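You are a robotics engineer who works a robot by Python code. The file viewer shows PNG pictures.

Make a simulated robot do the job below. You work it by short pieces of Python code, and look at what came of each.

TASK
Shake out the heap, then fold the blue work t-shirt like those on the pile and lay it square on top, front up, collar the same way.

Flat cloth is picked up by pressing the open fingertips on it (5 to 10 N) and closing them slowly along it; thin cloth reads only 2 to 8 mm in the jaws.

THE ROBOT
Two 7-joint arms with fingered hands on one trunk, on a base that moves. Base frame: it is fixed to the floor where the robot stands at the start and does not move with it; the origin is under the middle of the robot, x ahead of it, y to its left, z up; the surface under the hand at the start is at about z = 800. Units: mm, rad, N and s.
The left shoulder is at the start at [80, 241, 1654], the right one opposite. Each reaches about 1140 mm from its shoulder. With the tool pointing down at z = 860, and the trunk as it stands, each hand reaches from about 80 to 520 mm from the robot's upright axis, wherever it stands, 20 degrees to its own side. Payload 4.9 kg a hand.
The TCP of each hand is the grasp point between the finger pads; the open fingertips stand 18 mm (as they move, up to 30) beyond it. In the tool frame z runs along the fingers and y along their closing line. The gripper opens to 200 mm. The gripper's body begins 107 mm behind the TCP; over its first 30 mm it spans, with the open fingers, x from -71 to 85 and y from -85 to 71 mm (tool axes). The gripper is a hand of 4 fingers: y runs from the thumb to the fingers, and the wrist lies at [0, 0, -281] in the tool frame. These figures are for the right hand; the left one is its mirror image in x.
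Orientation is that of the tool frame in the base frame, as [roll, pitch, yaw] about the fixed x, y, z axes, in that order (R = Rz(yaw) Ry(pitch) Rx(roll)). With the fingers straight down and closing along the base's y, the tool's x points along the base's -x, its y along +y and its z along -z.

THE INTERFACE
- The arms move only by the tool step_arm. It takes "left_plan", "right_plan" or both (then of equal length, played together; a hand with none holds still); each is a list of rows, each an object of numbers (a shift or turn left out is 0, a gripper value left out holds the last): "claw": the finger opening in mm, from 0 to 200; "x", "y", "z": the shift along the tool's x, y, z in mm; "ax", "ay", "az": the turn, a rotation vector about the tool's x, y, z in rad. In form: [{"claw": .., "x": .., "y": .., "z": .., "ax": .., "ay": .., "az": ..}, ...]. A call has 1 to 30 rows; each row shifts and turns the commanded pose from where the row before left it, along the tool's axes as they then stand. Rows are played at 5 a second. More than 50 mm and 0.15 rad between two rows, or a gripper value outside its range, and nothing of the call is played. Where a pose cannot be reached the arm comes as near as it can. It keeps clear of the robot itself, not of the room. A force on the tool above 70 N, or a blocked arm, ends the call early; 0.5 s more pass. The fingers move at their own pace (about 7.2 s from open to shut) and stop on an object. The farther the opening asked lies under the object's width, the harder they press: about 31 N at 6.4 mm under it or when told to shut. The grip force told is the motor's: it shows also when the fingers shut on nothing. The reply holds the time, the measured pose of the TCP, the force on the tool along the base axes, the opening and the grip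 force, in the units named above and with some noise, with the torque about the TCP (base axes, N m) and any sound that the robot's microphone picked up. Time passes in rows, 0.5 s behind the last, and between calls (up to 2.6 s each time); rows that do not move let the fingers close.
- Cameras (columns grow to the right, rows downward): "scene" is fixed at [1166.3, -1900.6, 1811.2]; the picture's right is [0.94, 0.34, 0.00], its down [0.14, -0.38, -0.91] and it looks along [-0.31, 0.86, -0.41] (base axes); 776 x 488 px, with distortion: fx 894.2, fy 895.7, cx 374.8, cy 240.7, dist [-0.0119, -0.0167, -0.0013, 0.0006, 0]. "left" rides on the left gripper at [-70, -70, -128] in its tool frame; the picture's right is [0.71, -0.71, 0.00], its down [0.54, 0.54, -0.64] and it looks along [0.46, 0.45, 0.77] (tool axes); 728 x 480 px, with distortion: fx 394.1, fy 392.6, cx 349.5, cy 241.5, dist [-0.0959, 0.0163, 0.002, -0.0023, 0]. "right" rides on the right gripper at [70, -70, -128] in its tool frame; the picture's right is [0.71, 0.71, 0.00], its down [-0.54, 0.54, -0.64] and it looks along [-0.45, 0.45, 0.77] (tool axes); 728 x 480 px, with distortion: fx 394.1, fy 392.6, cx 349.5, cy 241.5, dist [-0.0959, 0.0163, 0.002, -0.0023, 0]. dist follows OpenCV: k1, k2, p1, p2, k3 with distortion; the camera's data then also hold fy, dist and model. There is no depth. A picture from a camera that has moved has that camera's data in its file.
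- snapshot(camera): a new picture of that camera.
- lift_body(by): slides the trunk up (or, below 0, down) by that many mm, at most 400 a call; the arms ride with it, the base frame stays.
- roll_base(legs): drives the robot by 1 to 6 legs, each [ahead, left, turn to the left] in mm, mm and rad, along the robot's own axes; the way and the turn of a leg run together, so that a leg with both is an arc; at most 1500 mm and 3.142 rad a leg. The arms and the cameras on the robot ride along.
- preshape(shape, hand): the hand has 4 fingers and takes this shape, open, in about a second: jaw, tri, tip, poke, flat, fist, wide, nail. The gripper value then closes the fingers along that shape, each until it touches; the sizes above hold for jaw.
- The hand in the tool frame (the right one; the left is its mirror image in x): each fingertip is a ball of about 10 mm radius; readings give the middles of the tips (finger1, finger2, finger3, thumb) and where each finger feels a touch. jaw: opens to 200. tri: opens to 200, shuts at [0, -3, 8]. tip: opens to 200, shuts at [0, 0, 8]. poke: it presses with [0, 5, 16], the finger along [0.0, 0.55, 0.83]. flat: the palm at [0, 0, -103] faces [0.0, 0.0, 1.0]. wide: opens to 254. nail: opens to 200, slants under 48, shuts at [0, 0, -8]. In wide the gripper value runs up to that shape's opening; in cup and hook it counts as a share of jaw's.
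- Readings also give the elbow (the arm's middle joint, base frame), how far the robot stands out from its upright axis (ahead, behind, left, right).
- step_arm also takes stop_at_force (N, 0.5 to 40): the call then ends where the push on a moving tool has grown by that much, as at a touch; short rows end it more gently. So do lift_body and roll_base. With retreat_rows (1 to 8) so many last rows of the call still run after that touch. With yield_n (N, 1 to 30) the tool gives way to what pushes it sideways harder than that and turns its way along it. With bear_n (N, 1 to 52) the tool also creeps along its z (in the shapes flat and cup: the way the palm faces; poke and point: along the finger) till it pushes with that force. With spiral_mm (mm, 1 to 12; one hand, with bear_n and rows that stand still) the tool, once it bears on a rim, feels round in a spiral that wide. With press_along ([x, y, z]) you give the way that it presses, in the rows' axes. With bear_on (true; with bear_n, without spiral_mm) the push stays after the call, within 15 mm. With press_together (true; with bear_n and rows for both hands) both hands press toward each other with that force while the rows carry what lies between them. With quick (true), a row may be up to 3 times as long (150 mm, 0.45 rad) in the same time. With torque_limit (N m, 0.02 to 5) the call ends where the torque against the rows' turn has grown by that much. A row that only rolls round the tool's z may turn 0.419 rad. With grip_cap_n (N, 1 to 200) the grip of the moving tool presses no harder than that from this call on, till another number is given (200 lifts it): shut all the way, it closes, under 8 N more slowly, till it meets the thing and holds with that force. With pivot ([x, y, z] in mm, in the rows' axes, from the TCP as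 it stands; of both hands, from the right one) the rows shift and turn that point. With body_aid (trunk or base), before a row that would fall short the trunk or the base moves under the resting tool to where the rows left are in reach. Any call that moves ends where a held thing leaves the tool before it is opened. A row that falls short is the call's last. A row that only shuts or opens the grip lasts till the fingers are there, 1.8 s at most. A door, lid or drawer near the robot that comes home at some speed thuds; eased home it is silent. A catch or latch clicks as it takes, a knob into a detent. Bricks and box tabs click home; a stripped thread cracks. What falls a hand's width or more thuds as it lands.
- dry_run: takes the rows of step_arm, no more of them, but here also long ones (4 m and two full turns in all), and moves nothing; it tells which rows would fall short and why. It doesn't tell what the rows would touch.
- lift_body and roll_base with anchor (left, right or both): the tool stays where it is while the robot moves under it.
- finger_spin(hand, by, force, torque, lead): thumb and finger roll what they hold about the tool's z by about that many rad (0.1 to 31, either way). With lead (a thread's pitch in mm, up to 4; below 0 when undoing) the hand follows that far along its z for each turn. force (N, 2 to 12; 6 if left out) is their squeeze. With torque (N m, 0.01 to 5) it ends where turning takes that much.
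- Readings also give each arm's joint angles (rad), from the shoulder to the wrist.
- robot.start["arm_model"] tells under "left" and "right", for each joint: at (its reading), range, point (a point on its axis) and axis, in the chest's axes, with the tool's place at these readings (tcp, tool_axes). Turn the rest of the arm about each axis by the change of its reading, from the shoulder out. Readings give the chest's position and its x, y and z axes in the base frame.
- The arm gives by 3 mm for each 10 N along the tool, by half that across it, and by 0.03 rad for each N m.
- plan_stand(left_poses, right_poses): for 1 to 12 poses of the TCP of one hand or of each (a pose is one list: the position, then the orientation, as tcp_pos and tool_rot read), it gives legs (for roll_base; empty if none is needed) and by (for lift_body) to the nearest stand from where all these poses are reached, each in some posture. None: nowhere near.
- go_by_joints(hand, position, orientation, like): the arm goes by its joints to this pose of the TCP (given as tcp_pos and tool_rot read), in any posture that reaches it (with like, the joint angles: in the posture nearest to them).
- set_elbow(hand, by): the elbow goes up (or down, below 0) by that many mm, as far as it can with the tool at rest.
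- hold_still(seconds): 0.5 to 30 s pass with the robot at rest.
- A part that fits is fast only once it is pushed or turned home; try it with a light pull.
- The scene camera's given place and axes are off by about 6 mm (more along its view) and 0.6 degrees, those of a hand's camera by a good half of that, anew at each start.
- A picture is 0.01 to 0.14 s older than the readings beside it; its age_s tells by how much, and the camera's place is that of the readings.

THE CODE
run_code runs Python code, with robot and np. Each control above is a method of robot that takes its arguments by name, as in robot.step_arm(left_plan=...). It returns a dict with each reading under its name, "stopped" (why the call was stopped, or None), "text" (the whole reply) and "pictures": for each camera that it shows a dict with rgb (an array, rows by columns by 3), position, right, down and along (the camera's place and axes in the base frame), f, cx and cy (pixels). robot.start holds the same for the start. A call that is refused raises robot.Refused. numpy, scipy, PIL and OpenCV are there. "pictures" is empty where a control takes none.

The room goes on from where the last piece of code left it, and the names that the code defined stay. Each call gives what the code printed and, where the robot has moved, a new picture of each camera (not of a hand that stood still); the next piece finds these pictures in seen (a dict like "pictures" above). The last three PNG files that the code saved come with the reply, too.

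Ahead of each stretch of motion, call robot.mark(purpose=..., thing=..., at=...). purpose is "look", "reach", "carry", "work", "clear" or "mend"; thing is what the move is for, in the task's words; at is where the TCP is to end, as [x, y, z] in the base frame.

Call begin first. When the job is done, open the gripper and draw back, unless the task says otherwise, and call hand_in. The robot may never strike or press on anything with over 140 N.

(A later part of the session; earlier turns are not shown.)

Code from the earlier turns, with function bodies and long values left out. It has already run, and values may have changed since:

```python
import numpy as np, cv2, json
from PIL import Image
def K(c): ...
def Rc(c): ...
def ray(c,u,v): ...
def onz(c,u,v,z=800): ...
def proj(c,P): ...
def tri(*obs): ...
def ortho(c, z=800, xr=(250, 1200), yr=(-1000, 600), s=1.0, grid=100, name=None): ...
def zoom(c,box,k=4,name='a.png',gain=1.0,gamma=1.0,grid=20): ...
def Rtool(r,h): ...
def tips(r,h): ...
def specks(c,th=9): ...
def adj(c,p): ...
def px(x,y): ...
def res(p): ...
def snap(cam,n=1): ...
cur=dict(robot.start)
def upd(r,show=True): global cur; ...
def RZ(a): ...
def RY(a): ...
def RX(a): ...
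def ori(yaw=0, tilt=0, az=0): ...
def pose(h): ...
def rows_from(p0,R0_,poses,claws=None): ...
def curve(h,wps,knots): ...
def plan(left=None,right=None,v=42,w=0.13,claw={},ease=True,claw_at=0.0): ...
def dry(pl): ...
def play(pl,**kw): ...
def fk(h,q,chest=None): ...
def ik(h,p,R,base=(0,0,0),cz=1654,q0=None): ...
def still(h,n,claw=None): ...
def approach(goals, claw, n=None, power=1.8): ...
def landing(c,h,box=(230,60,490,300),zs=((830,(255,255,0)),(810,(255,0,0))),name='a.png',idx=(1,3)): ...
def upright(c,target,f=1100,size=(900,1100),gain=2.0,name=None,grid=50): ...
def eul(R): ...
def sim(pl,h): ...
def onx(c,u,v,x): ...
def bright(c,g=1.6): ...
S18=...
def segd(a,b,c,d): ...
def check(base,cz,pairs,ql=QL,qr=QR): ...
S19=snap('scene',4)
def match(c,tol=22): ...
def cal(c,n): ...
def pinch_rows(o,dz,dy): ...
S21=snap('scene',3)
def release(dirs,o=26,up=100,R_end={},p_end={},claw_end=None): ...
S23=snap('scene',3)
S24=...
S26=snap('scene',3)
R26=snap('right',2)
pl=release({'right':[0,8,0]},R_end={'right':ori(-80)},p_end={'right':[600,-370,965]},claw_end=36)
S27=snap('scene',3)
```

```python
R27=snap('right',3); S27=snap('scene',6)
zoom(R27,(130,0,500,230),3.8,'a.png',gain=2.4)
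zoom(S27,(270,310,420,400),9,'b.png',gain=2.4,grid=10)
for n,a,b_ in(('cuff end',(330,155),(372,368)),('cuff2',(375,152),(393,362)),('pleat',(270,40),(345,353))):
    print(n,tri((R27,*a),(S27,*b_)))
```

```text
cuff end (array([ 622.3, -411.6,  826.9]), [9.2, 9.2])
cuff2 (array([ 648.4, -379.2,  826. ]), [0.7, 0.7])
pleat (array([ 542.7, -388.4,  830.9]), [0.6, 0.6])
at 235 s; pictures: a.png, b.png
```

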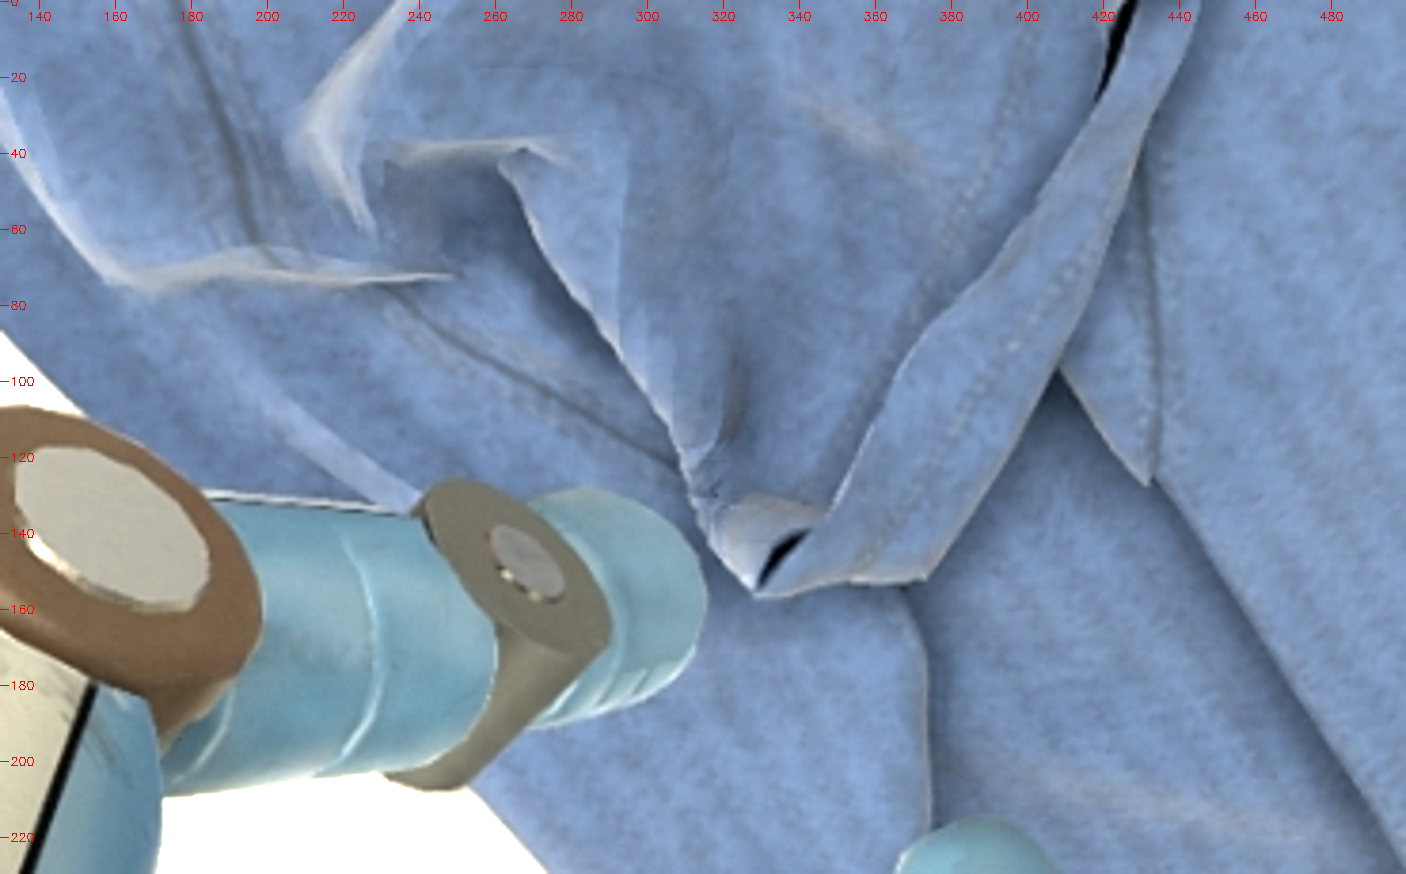

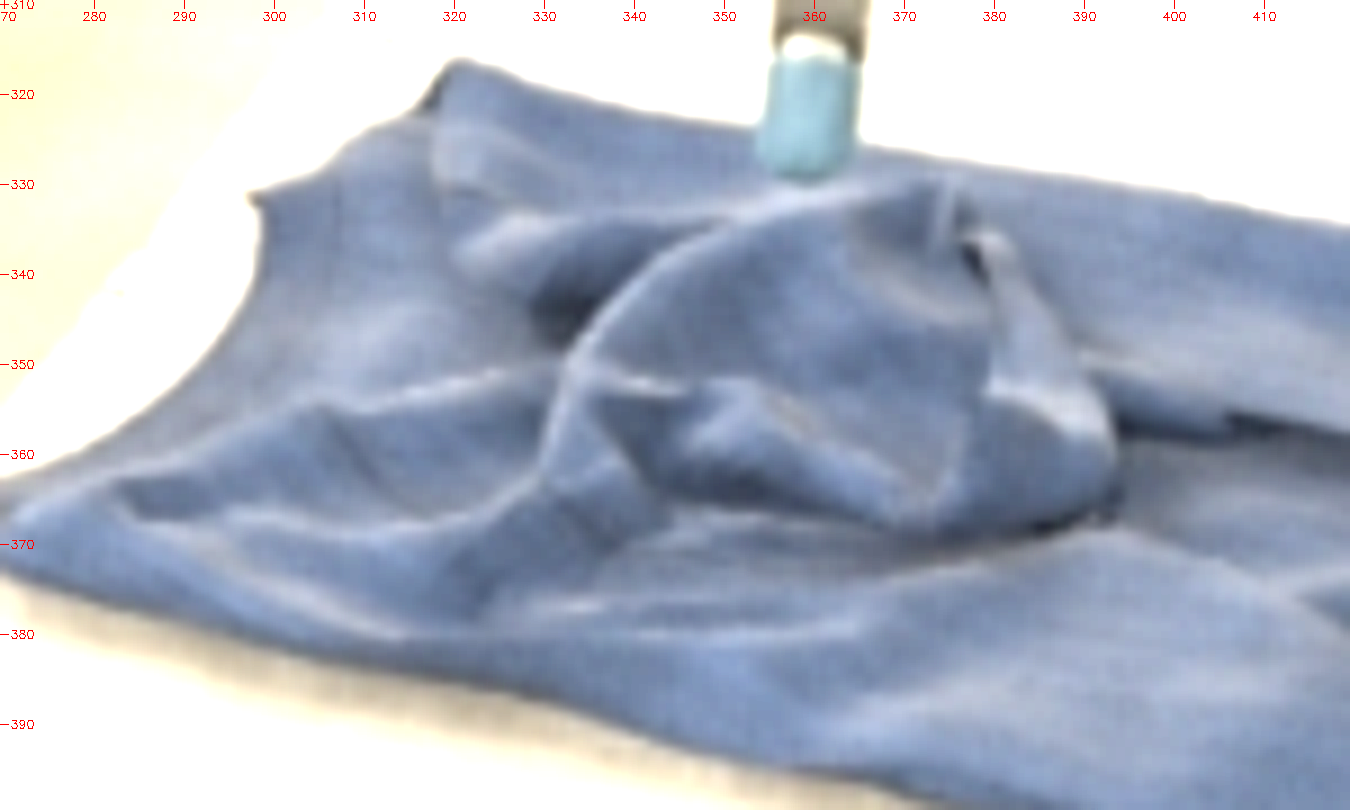

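```python
robot.mark(purpose="mend",thing="blue work t-shirt (right sleeve's corner folded back)",at=[626,-403,834])
r=play(plan(right=[([622,-402,880],ori(-80)),([625,-403,852],ori(-80))],claw={'right':26},v=22))
R28=snap('right',2); landing(R28,'right',zs=((828,(255,255,0)),(815,(255,0,0))),name='b.png')
```

```text
t 236.7 stopped: None base [146.0, -283.0, -0.566] chest z 1318.3
  left [1009.6, -401.2, 935.0] [3.007, 0.033, 0.258] F [3.0, -2.4, -0.6] open 30.0 grip 0.2 q [0.908, 1.382, -1.562, 1.412, 1.443, -1.422, -0.241]
  right [624.9, -402.8, 851.5] [-3.138, 0.0, 1.744] F [0.6, 0.8, 1.3] open 25.2 grip 0.1 q [0.134, 1.218, -1.703, 1.859, 1.192, -1.55, 1.009]
at 237 s; pictures: scene, right, b.png
```

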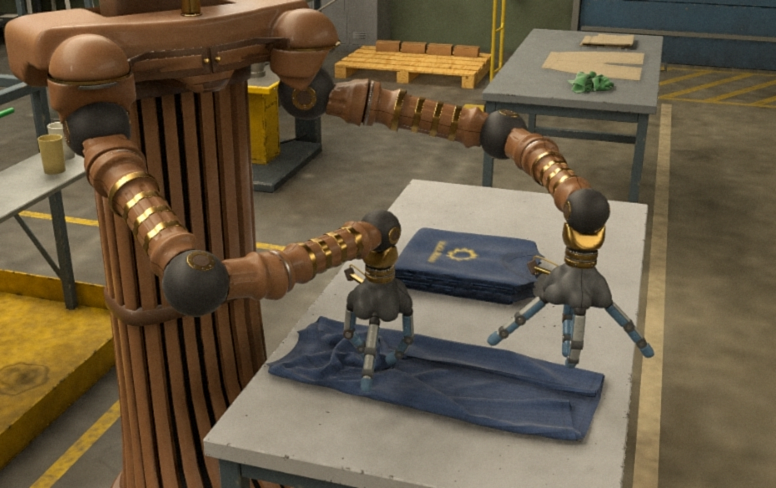

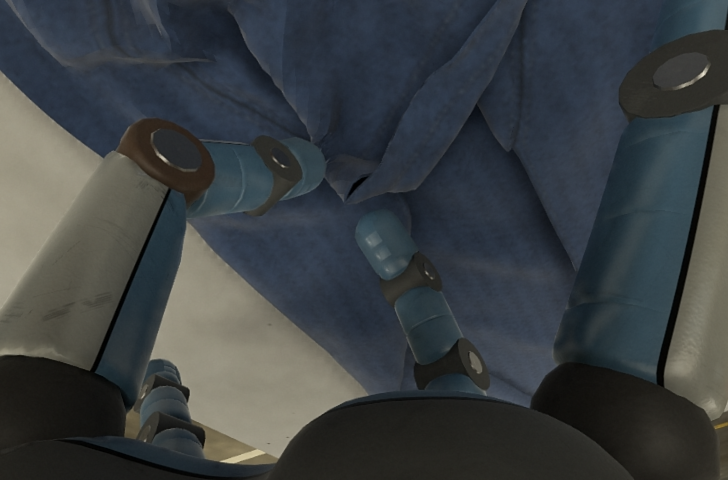

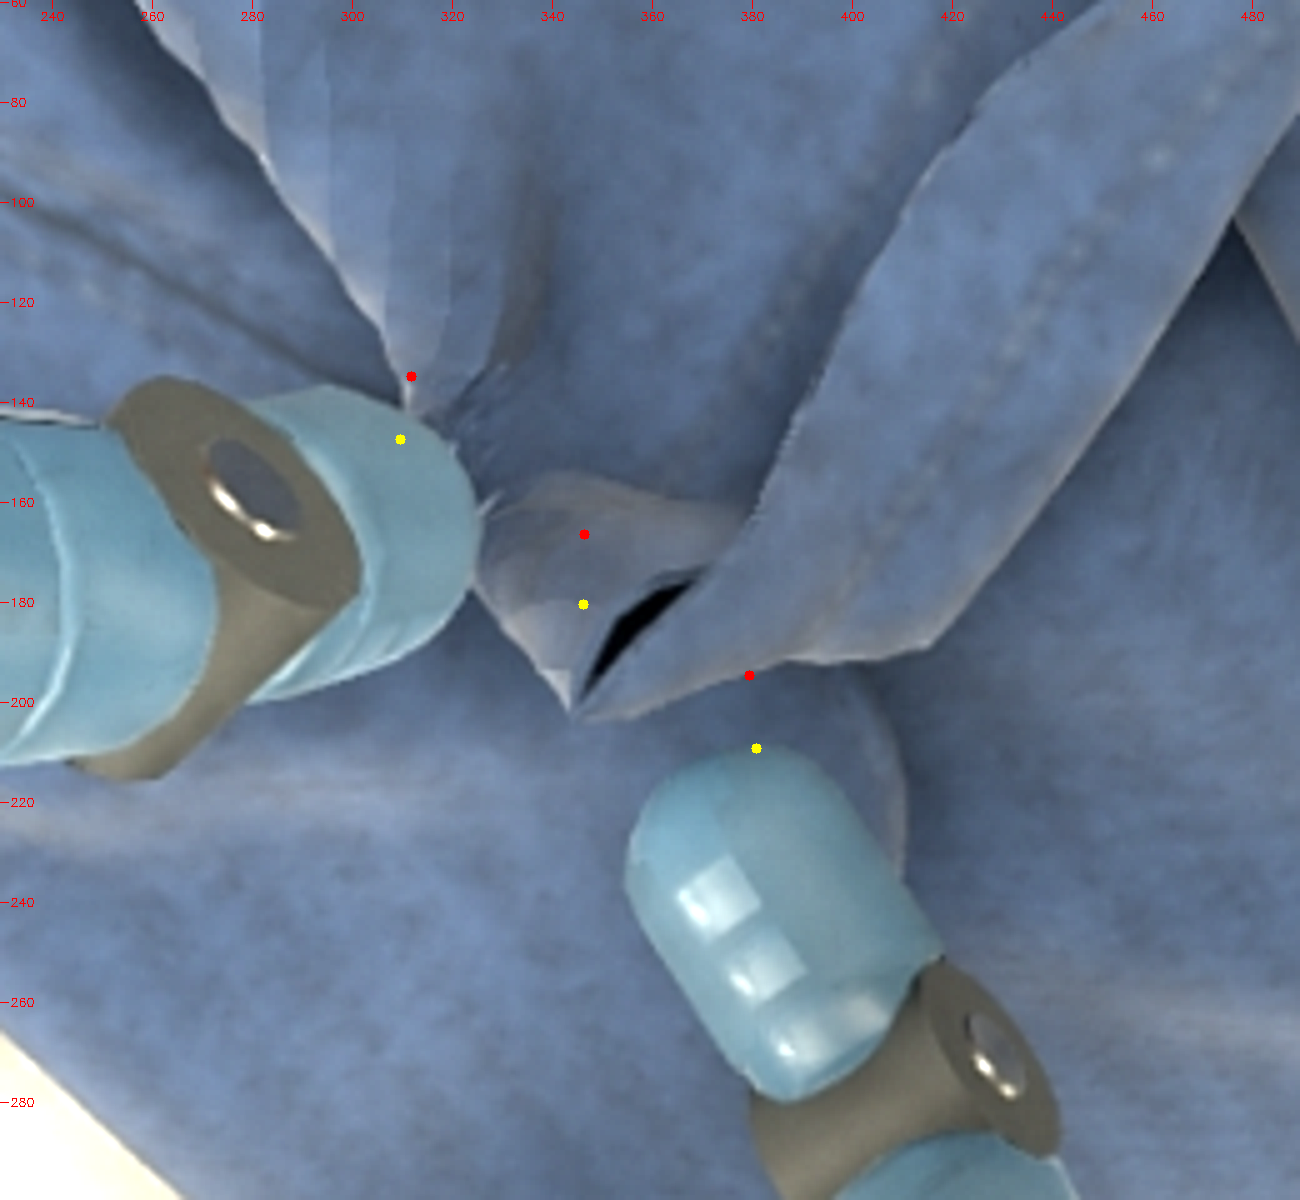

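```python
print(tri((R28,344,201),(R27,329,156)),tri((R28,415,188),(R27,373,152)))
p,R=pose('right')
r=play({'right_plan':rows_from(p,R,[([627,-400,842],R),([628,-399,834],R)]+[([628,-399,833],R)]*5,[26,26,18,10,0,0,0])})
r=play(plan(right=[([634,-392,862],None)],v=12))
S28=snap('scene',3); zoom(S28,(270,300,440,410),8,'b.png',gain=2.4,grid=10);
```

```text
(array([ 622.9, -402.1,  847.9]), [0.2, 0.2]) (array([ 647.9, -379.7,  826.2]), [0.4, 0.4])
t 239.0 stopped: None base [146.0, -283.0, -0.566] chest z 1318.3
  left [1009.6, -401.2, 934.9] [3.007, 0.033, 0.257] F [2.9, -2.5, -0.5] open 30.0 grip 0.1 q [0.906, 1.381, -1.562, 1.412, 1.443, -1.422, -0.241]
  right [628.1, -399.2, 833.6] [-3.14, 0.0, 1.745] F [0.1, -1.0, 1.7] open 19.5 grip 30.9 q [0.124, 1.197, -1.719, 1.829, 1.168, -1.531, 0.997]
t 240.3 stopped: None base [146.0, -283.0, -0.566] chest z 1318.3
  left [1009.6, -401.2, 934.9] [3.007, 0.033, 0.257] F [3.0, -2.4, -0.5] open 30.0 grip 0.0 q [0.906, 1.381, -1.562, 1.412, 1.443, -1.422, -0.241]
  right [633.6, -391.9, 861.4] [-3.14, 0.0, 1.744] F [-0.9, -0.3, -1.1] open 19.5 grip 30.6 q [0.105, 1.22, -1.672, 1.836, 1.203, -1.569, 1.007]
at 240 s; pictures: scene, right, b.png
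```

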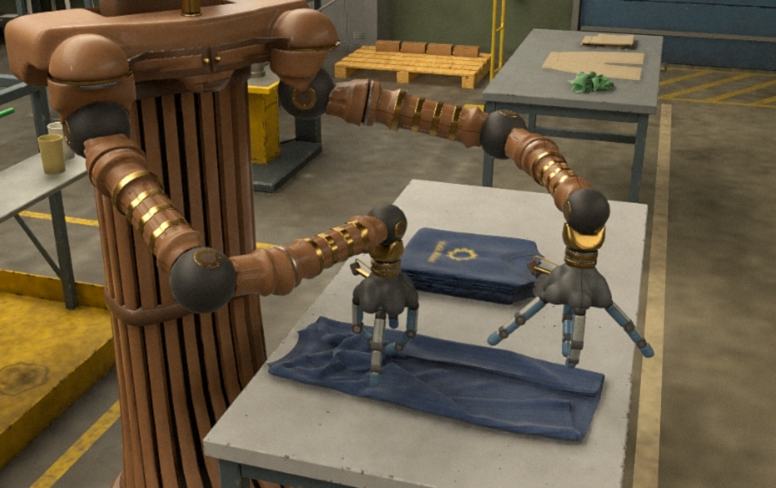

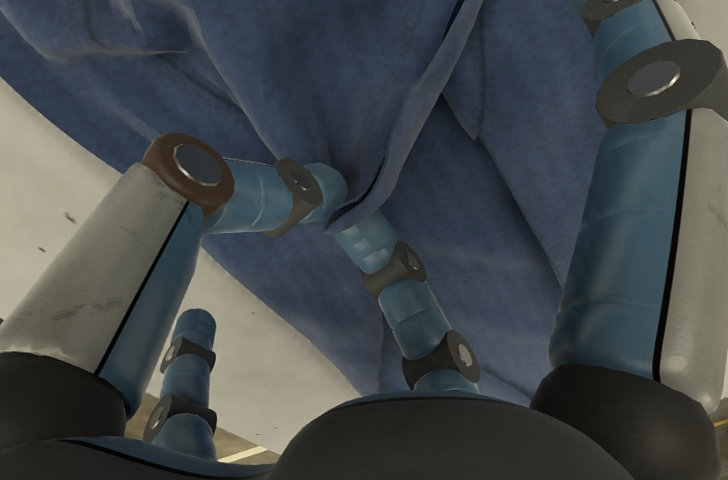

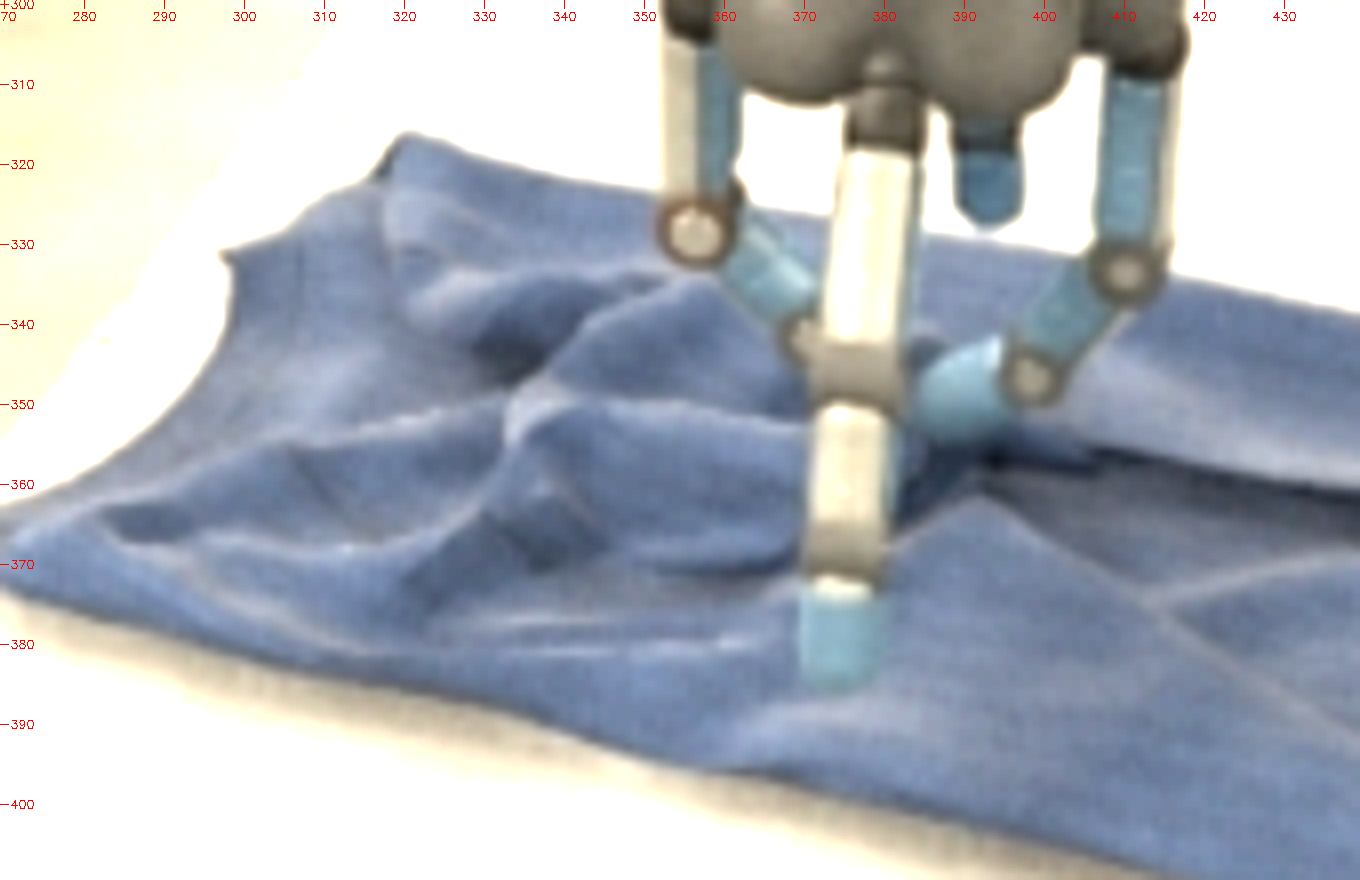

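```python
pl=plan(right=[([652,-365,862],ori(-70,10,200)),([672,-338,842],ori(-62,20,208))],v=10,w=0.08); d=dry(pl)
r=play(pl)
S28=snap('scene',3); zoom(S28,(250,275,620,488),3.9,'b.png',gain=2.2)
ortho(bright(S28,1.8),z=808,xr=(340,1140),yr=(-640,-120),s=1.4,grid=50,name='a.png');
```

```text
9 rows: every row is in reach
right fingertips at the last pose, as now bent (base frame): [[617.0, -237.0, 837.0], [679.0, -334.0, 839.0], [725.0, -441.0, 837.0], [663.0, -343.0, 843.0]]
t 242.7 stopped: None base [146.0, -283.0, -0.566] chest z 1318.5
  left [1009.6, -401.0, 934.9] [3.007, 0.033, 0.257] F [1.4, -3.9, -0.9] open 30.0 grip 0.2 q [0.906, 1.382, -1.564, 1.414, 1.442, -1.422, -0.237]
  right [671.8, -337.4, 841.9] [-2.791, 0.002, 2.058] F [0.9, -2.2, 0.7] open 19.5 grip 31.1 q [-0.269, 1.267, -1.642, 1.285, 1.468, -1.721, 0.529]
at 243 s; pictures: scene, right, b.png, a.png
```

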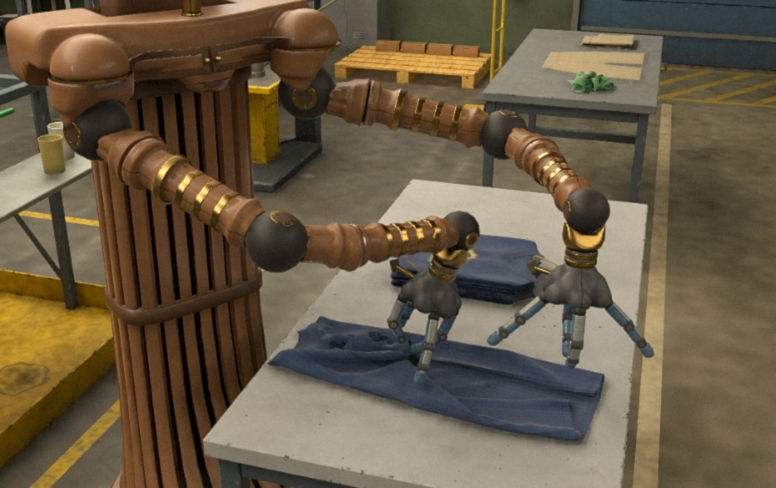

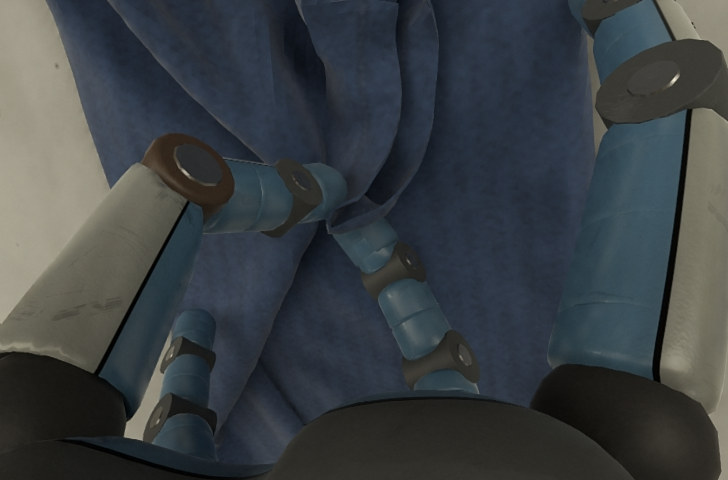

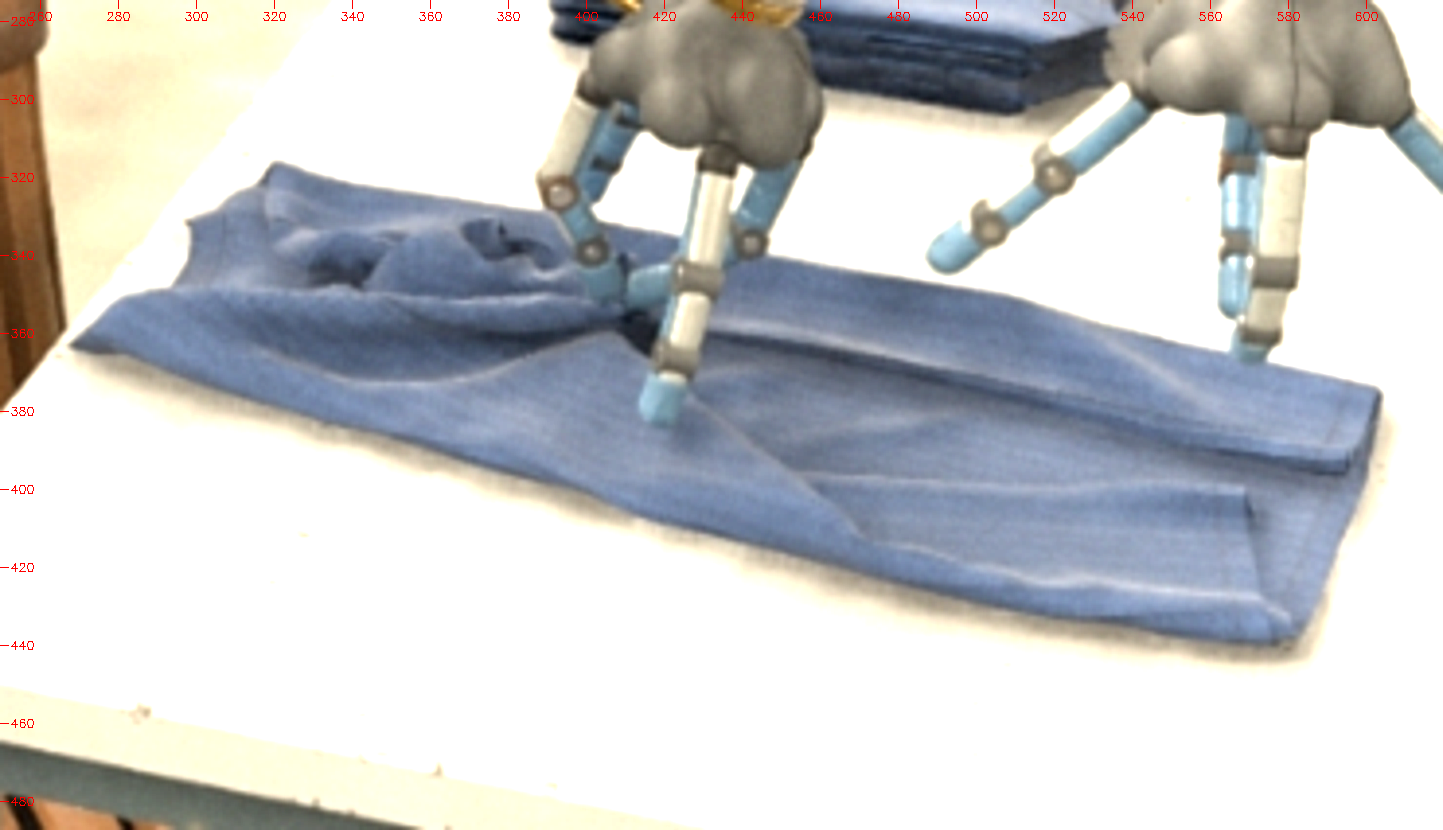

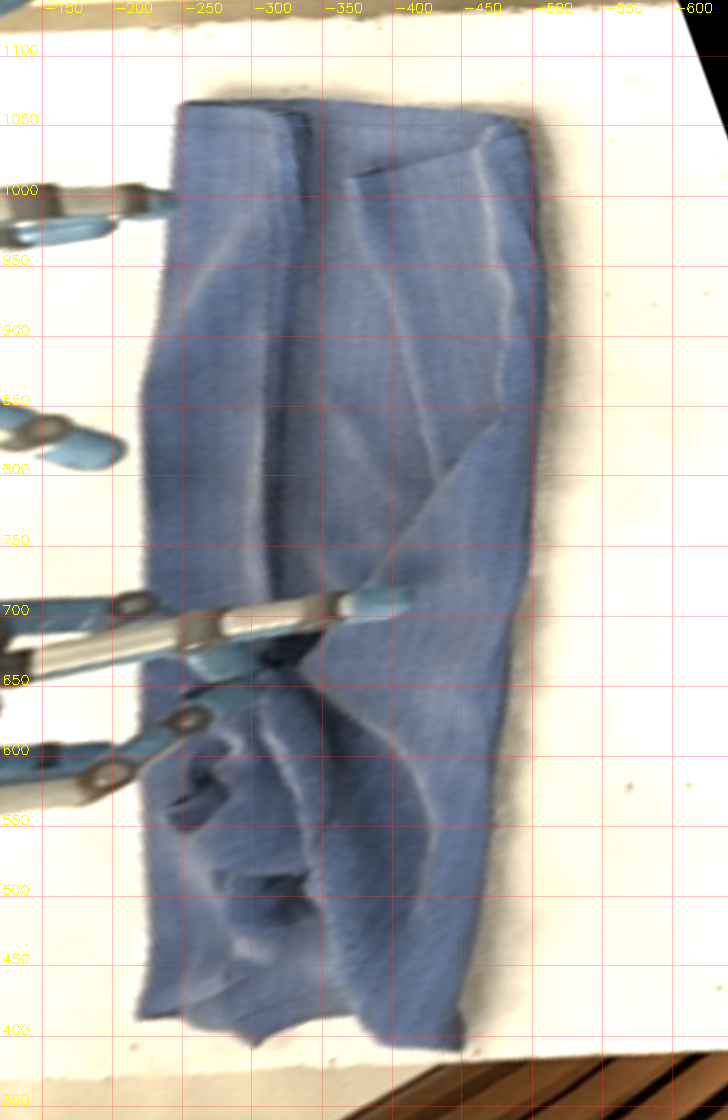

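```python
S=snap('scene',3)
zoom(S,(250,275,620,488),3.9,'b.png',gain=2.2)
ortho(bright(S,1.8),z=808,xr=(340,1140),yr=(-640,-120),s=1.4,grid=50,name='a.png')
Rc=snap('right',2)
zoom(Rc,(0,0,728,480),1.8,'c.png',gain=1.5)
print(pose('right'),pose('left'))
import inspect
```

```text
(array([ 671.8, -337.4,  841.9]), array([[-0.5,  0.8, -0.3],
       [ 0.9,  0.4, -0.2],
       [-0. , -0.3, -0.9]])) (array([1009.6, -401. ,  934.9]), array([[ 1. ,  0.3,  0. ],
       [ 0.3, -1. , -0.1],
       [-0. ,  0.1, -1. ]]))
at 243 s; pictures: b.png, a.png, c.png
```

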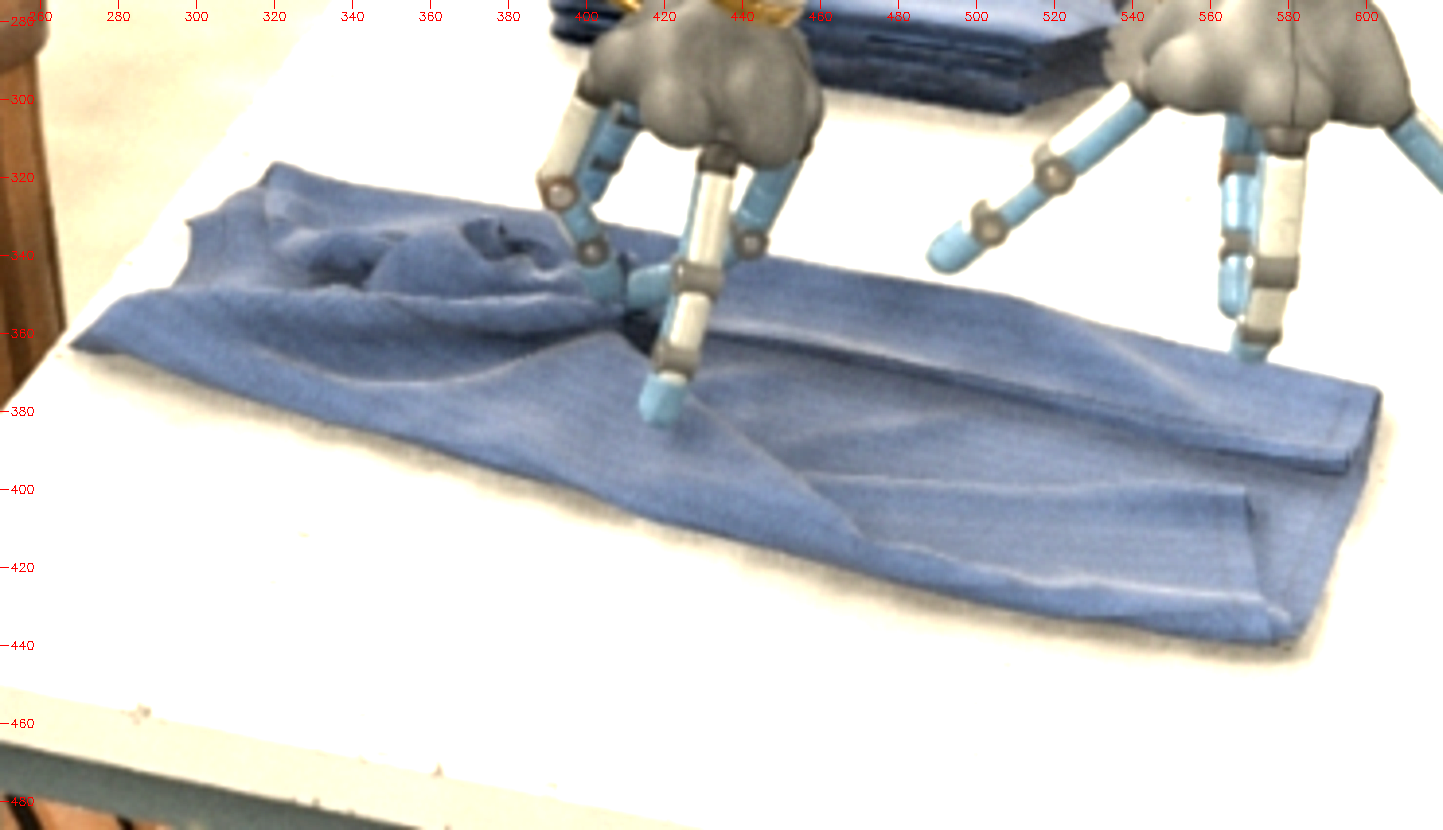

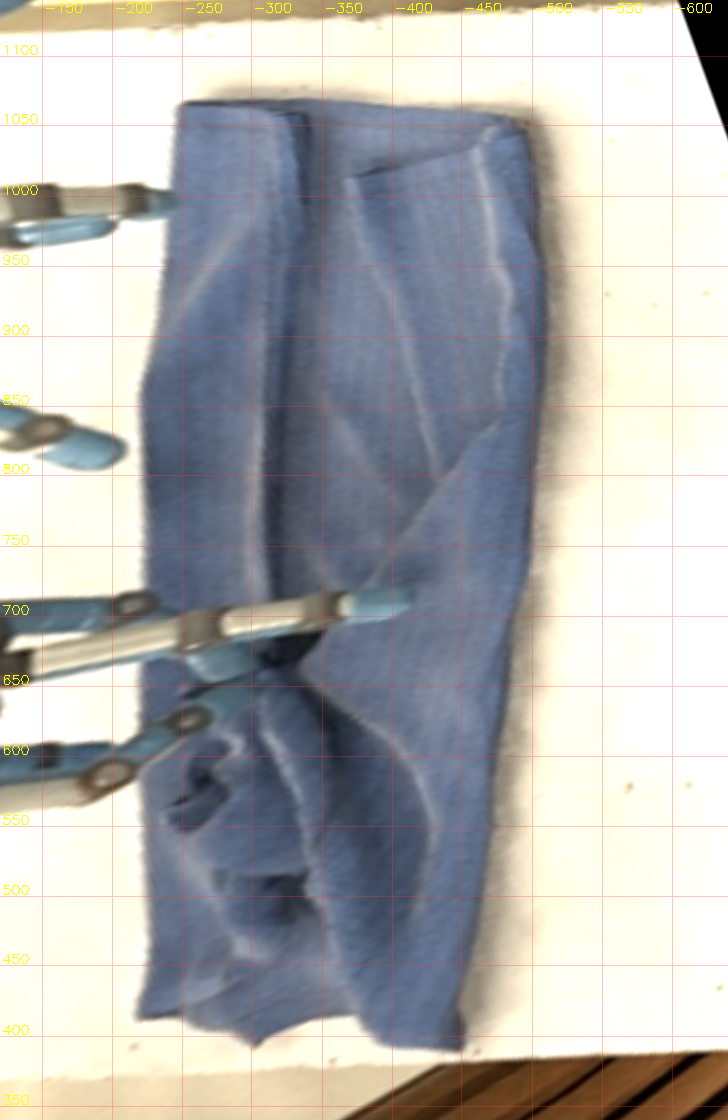

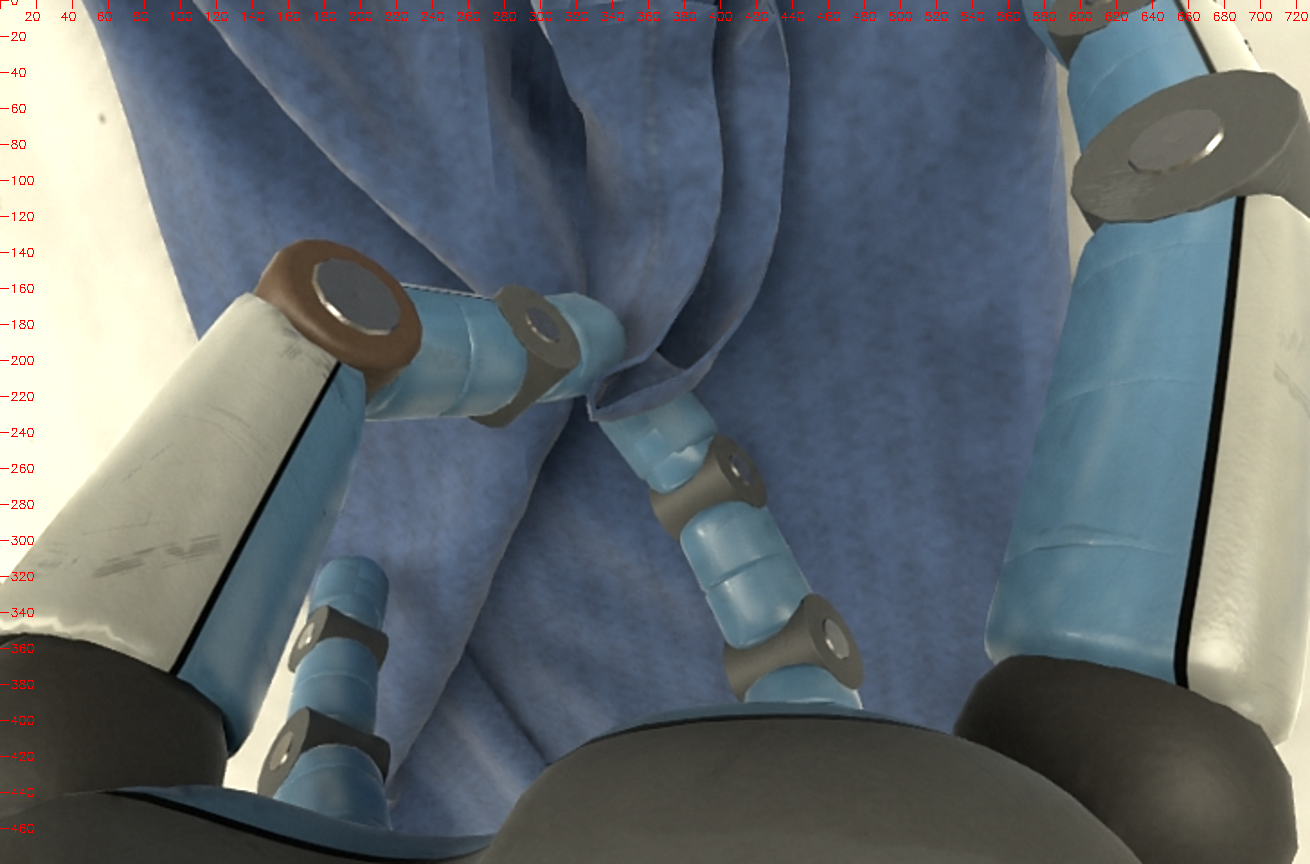

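```python
import os,glob
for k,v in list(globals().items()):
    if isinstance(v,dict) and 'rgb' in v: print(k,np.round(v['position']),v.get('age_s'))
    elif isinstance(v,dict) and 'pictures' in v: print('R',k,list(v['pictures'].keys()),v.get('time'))
print(os.getcwd(),sorted(glob.glob('*'),key=os.path.getmtime)[-30:])
print(cur.keys())
```

```text
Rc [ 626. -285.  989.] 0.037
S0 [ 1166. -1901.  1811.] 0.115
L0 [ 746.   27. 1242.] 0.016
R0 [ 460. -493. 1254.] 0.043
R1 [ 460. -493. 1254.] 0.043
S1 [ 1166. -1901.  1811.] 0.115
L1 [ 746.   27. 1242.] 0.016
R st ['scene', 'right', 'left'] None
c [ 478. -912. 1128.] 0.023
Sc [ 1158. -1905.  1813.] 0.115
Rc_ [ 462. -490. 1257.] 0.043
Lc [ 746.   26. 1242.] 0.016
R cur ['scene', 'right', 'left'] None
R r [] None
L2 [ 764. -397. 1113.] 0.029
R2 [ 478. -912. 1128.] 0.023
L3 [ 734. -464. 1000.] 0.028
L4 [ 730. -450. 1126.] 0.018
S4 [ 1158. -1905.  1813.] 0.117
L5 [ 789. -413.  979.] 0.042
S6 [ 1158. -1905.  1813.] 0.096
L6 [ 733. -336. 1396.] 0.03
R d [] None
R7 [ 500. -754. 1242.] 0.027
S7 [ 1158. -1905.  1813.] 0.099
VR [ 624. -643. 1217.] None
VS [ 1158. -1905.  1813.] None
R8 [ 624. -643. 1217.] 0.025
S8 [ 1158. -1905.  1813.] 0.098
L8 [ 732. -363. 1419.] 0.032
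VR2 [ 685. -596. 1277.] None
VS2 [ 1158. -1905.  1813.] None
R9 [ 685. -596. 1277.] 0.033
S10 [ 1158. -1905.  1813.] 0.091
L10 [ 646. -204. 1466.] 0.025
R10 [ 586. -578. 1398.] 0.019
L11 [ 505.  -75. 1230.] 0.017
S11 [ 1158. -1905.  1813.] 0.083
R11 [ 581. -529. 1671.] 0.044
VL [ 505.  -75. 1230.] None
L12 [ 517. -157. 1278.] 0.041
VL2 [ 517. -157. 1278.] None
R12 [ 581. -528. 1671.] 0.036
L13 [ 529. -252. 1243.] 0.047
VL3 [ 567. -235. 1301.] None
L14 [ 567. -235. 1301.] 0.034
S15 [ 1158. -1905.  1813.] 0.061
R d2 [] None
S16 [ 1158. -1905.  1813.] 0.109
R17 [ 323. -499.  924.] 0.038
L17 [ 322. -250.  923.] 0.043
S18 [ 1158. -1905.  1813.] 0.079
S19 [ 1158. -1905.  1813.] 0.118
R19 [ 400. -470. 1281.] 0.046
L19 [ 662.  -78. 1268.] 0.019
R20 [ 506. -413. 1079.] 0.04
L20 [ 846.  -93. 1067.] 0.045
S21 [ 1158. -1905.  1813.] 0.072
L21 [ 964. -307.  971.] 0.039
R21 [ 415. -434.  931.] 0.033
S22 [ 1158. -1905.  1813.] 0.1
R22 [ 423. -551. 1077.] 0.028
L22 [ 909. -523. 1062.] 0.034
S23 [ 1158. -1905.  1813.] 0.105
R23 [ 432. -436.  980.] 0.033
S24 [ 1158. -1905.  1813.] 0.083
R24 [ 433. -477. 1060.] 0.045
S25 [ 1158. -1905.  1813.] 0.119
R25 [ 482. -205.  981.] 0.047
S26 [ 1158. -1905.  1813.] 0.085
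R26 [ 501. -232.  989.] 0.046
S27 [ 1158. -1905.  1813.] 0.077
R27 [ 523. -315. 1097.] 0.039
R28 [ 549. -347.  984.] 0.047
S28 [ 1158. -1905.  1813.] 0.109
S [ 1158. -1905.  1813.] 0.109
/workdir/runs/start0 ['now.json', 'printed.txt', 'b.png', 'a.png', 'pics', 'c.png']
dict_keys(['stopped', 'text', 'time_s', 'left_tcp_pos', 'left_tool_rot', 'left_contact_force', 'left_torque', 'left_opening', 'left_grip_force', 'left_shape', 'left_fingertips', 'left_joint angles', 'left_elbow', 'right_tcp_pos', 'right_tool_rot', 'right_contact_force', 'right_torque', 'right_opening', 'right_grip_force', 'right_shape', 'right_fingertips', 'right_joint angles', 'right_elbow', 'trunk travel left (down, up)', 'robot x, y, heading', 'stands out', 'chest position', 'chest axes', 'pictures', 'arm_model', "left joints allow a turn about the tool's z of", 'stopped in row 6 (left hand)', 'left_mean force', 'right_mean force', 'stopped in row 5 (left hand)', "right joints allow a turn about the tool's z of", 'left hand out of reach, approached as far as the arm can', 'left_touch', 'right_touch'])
at 243 s; pictures: none, as the robot has not moved
```

```python
ims=[]
for c in (S18,S19,S21):
    ortho(bright(c,1.8),z=806,xr=(340,1140),yr=(-760,20),s=0.8,grid=50,name='t.png'); ims.append(np.array(Image.open('t.png')))
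Image.fromarray(np.hstack(ims)).save('a.png')
ims=[]
for c in (S23,S24,S26,S27,S28):
    ortho(bright(c,1.8),z=806,xr=(340,1140),yr=(-620,-160),s=0.85,grid=50,name='t.png'); ims.append(np.array(Image.open('t.png')))
Image.fromarray(np.hstack(ims)).save('b.png')
os.remove('t.png')
print(sorted(os.listdir('pics'))[-10:],len(os.listdir('pics')))
```

```text
Traceback (most recent call last):
  File "code88", line 4, in <module>
    ortho(bright(c,1.8),z=806,xr=(340,1140),yr=(-760,20),s=0.8,grid=50,name='t.png'); ims.append(np.array(Image.open('t.png')))
    ~~~~~^^^^^^^^^^^^^^^^^^^^^^^^^^^^^^^^^^^^^^^^^^^^^^^^^^^^^^^^^^^^^^^^^^^^^^^^^^^
  File "code2", line 27, in ortho
    uv=proj(c,np.stack([X.ravel(),Y.ravel(),np.full(X.size,z)],1)).reshape(X.shape+(2,)).astype(np.float32)
       ~~~~^^^^^^^^^^^^^^^^^^^^^^^^^^^^^^^^^^^^^^^^^^^^^^^^^^^^^^^
  File "code2", line 11, in proj
    P=np.atleast_2d(np.array(P,float)); q=(P-np.array(c['position']))@Rc(c).T
                                                                      ~~^^^
TypeError: 'dict' object is not callable
at 243 s; pictures: none, as the robot has not moved
```

```python
R29=Rc
def Rc(c): return np.array([c['right'],c['down'],c['along']],float)
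print(proj(R29,pose('right')[0]), proj(S,pose('right')[0]))
ims=[]
for c in (S18,S19,S21):
    ortho(bright(c,1.8),z=806,xr=(340,1140),yr=(-760,20),s=0.8,grid=50,name='t.png'); ims.append(np.array(Image.open('t.png')))
Image.fromarray(np.hstack(ims)).save('a.png')
ims=[]
for c in (S23,S24,S26,S27,S28):
    ortho(bright(c,1.8),z=806,xr=(340,1140),yr=(-620,-160),s=0.85,grid=50,name='t.png'); ims.append(np.array(Image.open('t.png')))
Image.fromarray(np.hstack(ims)).save('b.png')
os.remove('t.png')
```

```text
[[346.3 209.1]] [[410.2 347.6]]
at 243 s; pictures: a.png, b.png
```

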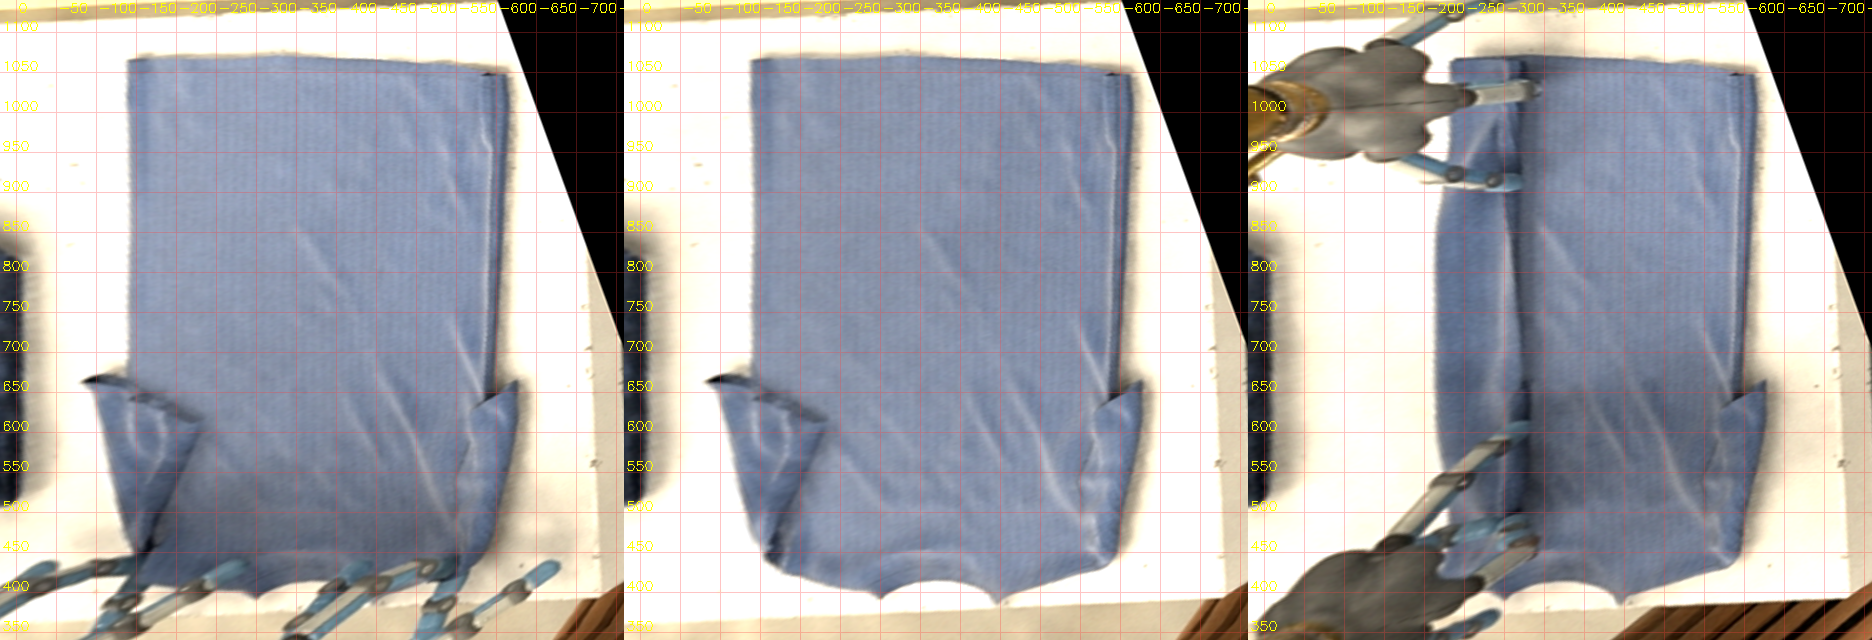

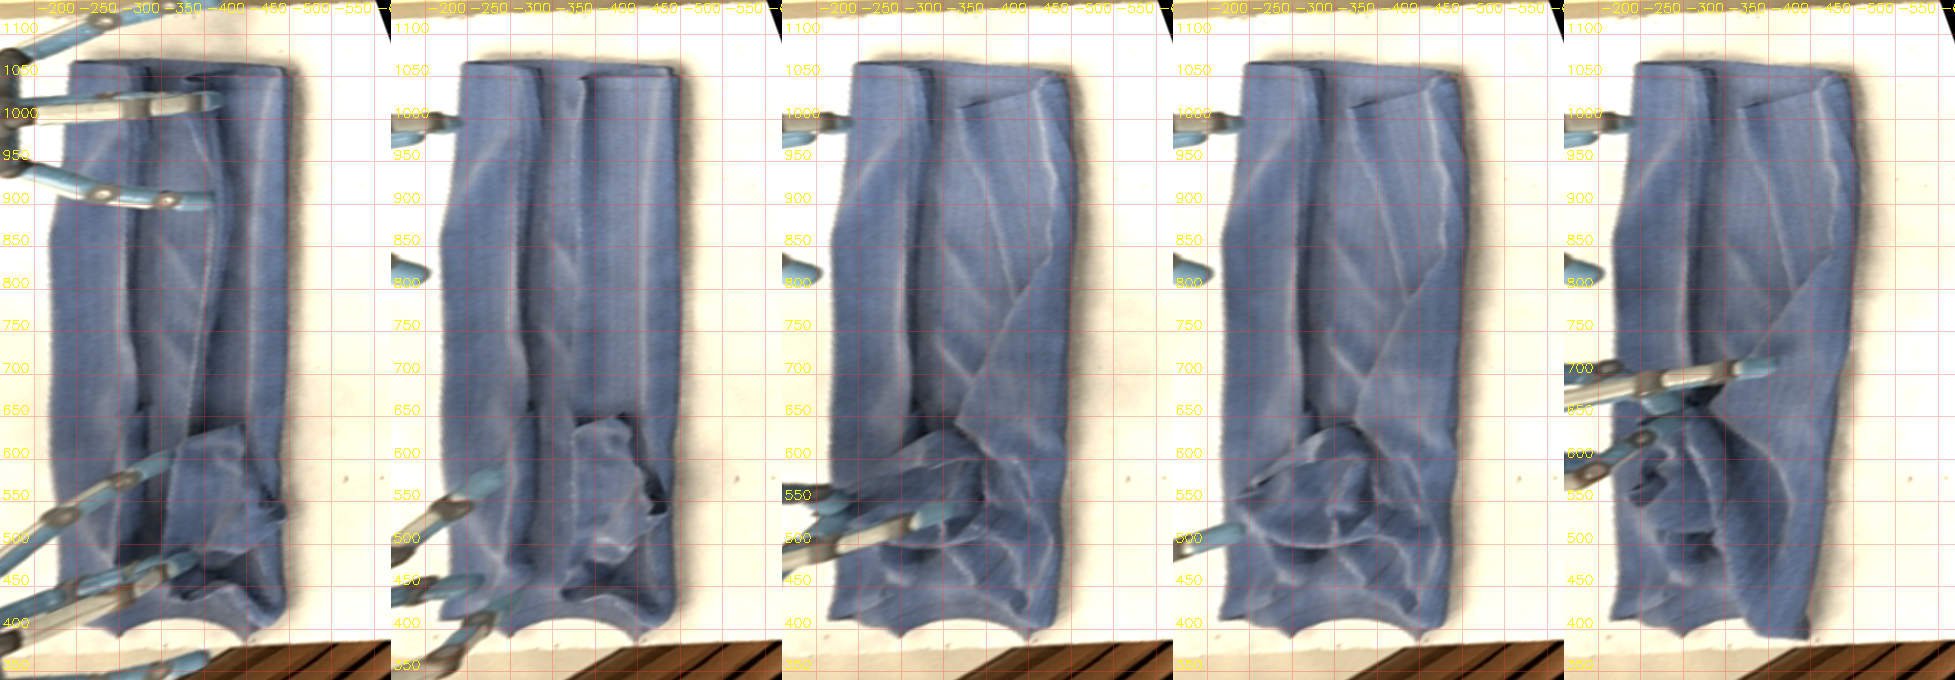

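```python
Rv=ori(-62,0,0)
pl=plan(right=[((640,-385,905),ori(-62,10,208)),((600,-460,950),Rv),((590,-530,955),Rv)],v=32)
d=dry(pl); print(d['text'][:200], len(pl['right_plan']))
if 'every row is in reach' in d['text']:
    robot.mark(purpose='mend',thing='right sleeve of the blue t-shirt',at=[590,-530,955])
    r=play(pl)
    S29=snap('scene',3); zoom(S29,(250,240,620,488),3.9,'b.png',gain=2.2)
    R30=snap('right',2); zoom(R30,(0,0,728,480),1.8,'c.png',gain=1.5)
    L30=snap('left',2); zoom(L30,(0,0,728,480),1.8,'a.png',gain=1.5)
```

```text
10 rows: every row is in reach
right fingertips at the last pose, as now bent (base frame): [[536.0, -429.0, 949.0], [598.0, -527.0, 954.0], [645.0, -633.0, 948.0], [582.0, -536.0, 952.0]]
every row is in reach
right fingertips at the last pose, as now bent (base frame): [[536.0, -429.0, 949.0], [598.0, -527.0, 954.0], [645.0, -633.0, 948.0], [582.0, -536.0, 952.0]] 10
t 245.8 stopped: None base [146.0, -283.0, -0.566] chest z 1319.6
  left [1009.5, -401.3, 934.9] [3.007, 0.033, 0.257] F [1.4, -2.1, 0.2] open 30.0 grip 0.1 q [0.908, 1.379, -1.564, 1.41, 1.442, -1.421, -0.243]
  right [590.7, -531.3, 954.9] [3.14, -0.004, 2.059] F [2.0, 2.2, 0.8] open 19.5 grip 31.2 q [0.431, 1.349, -1.616, 2.077, 1.351, -1.635, 0.585]
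at 246 s; pictures: scene, right, b.png, c.png, a.png
```

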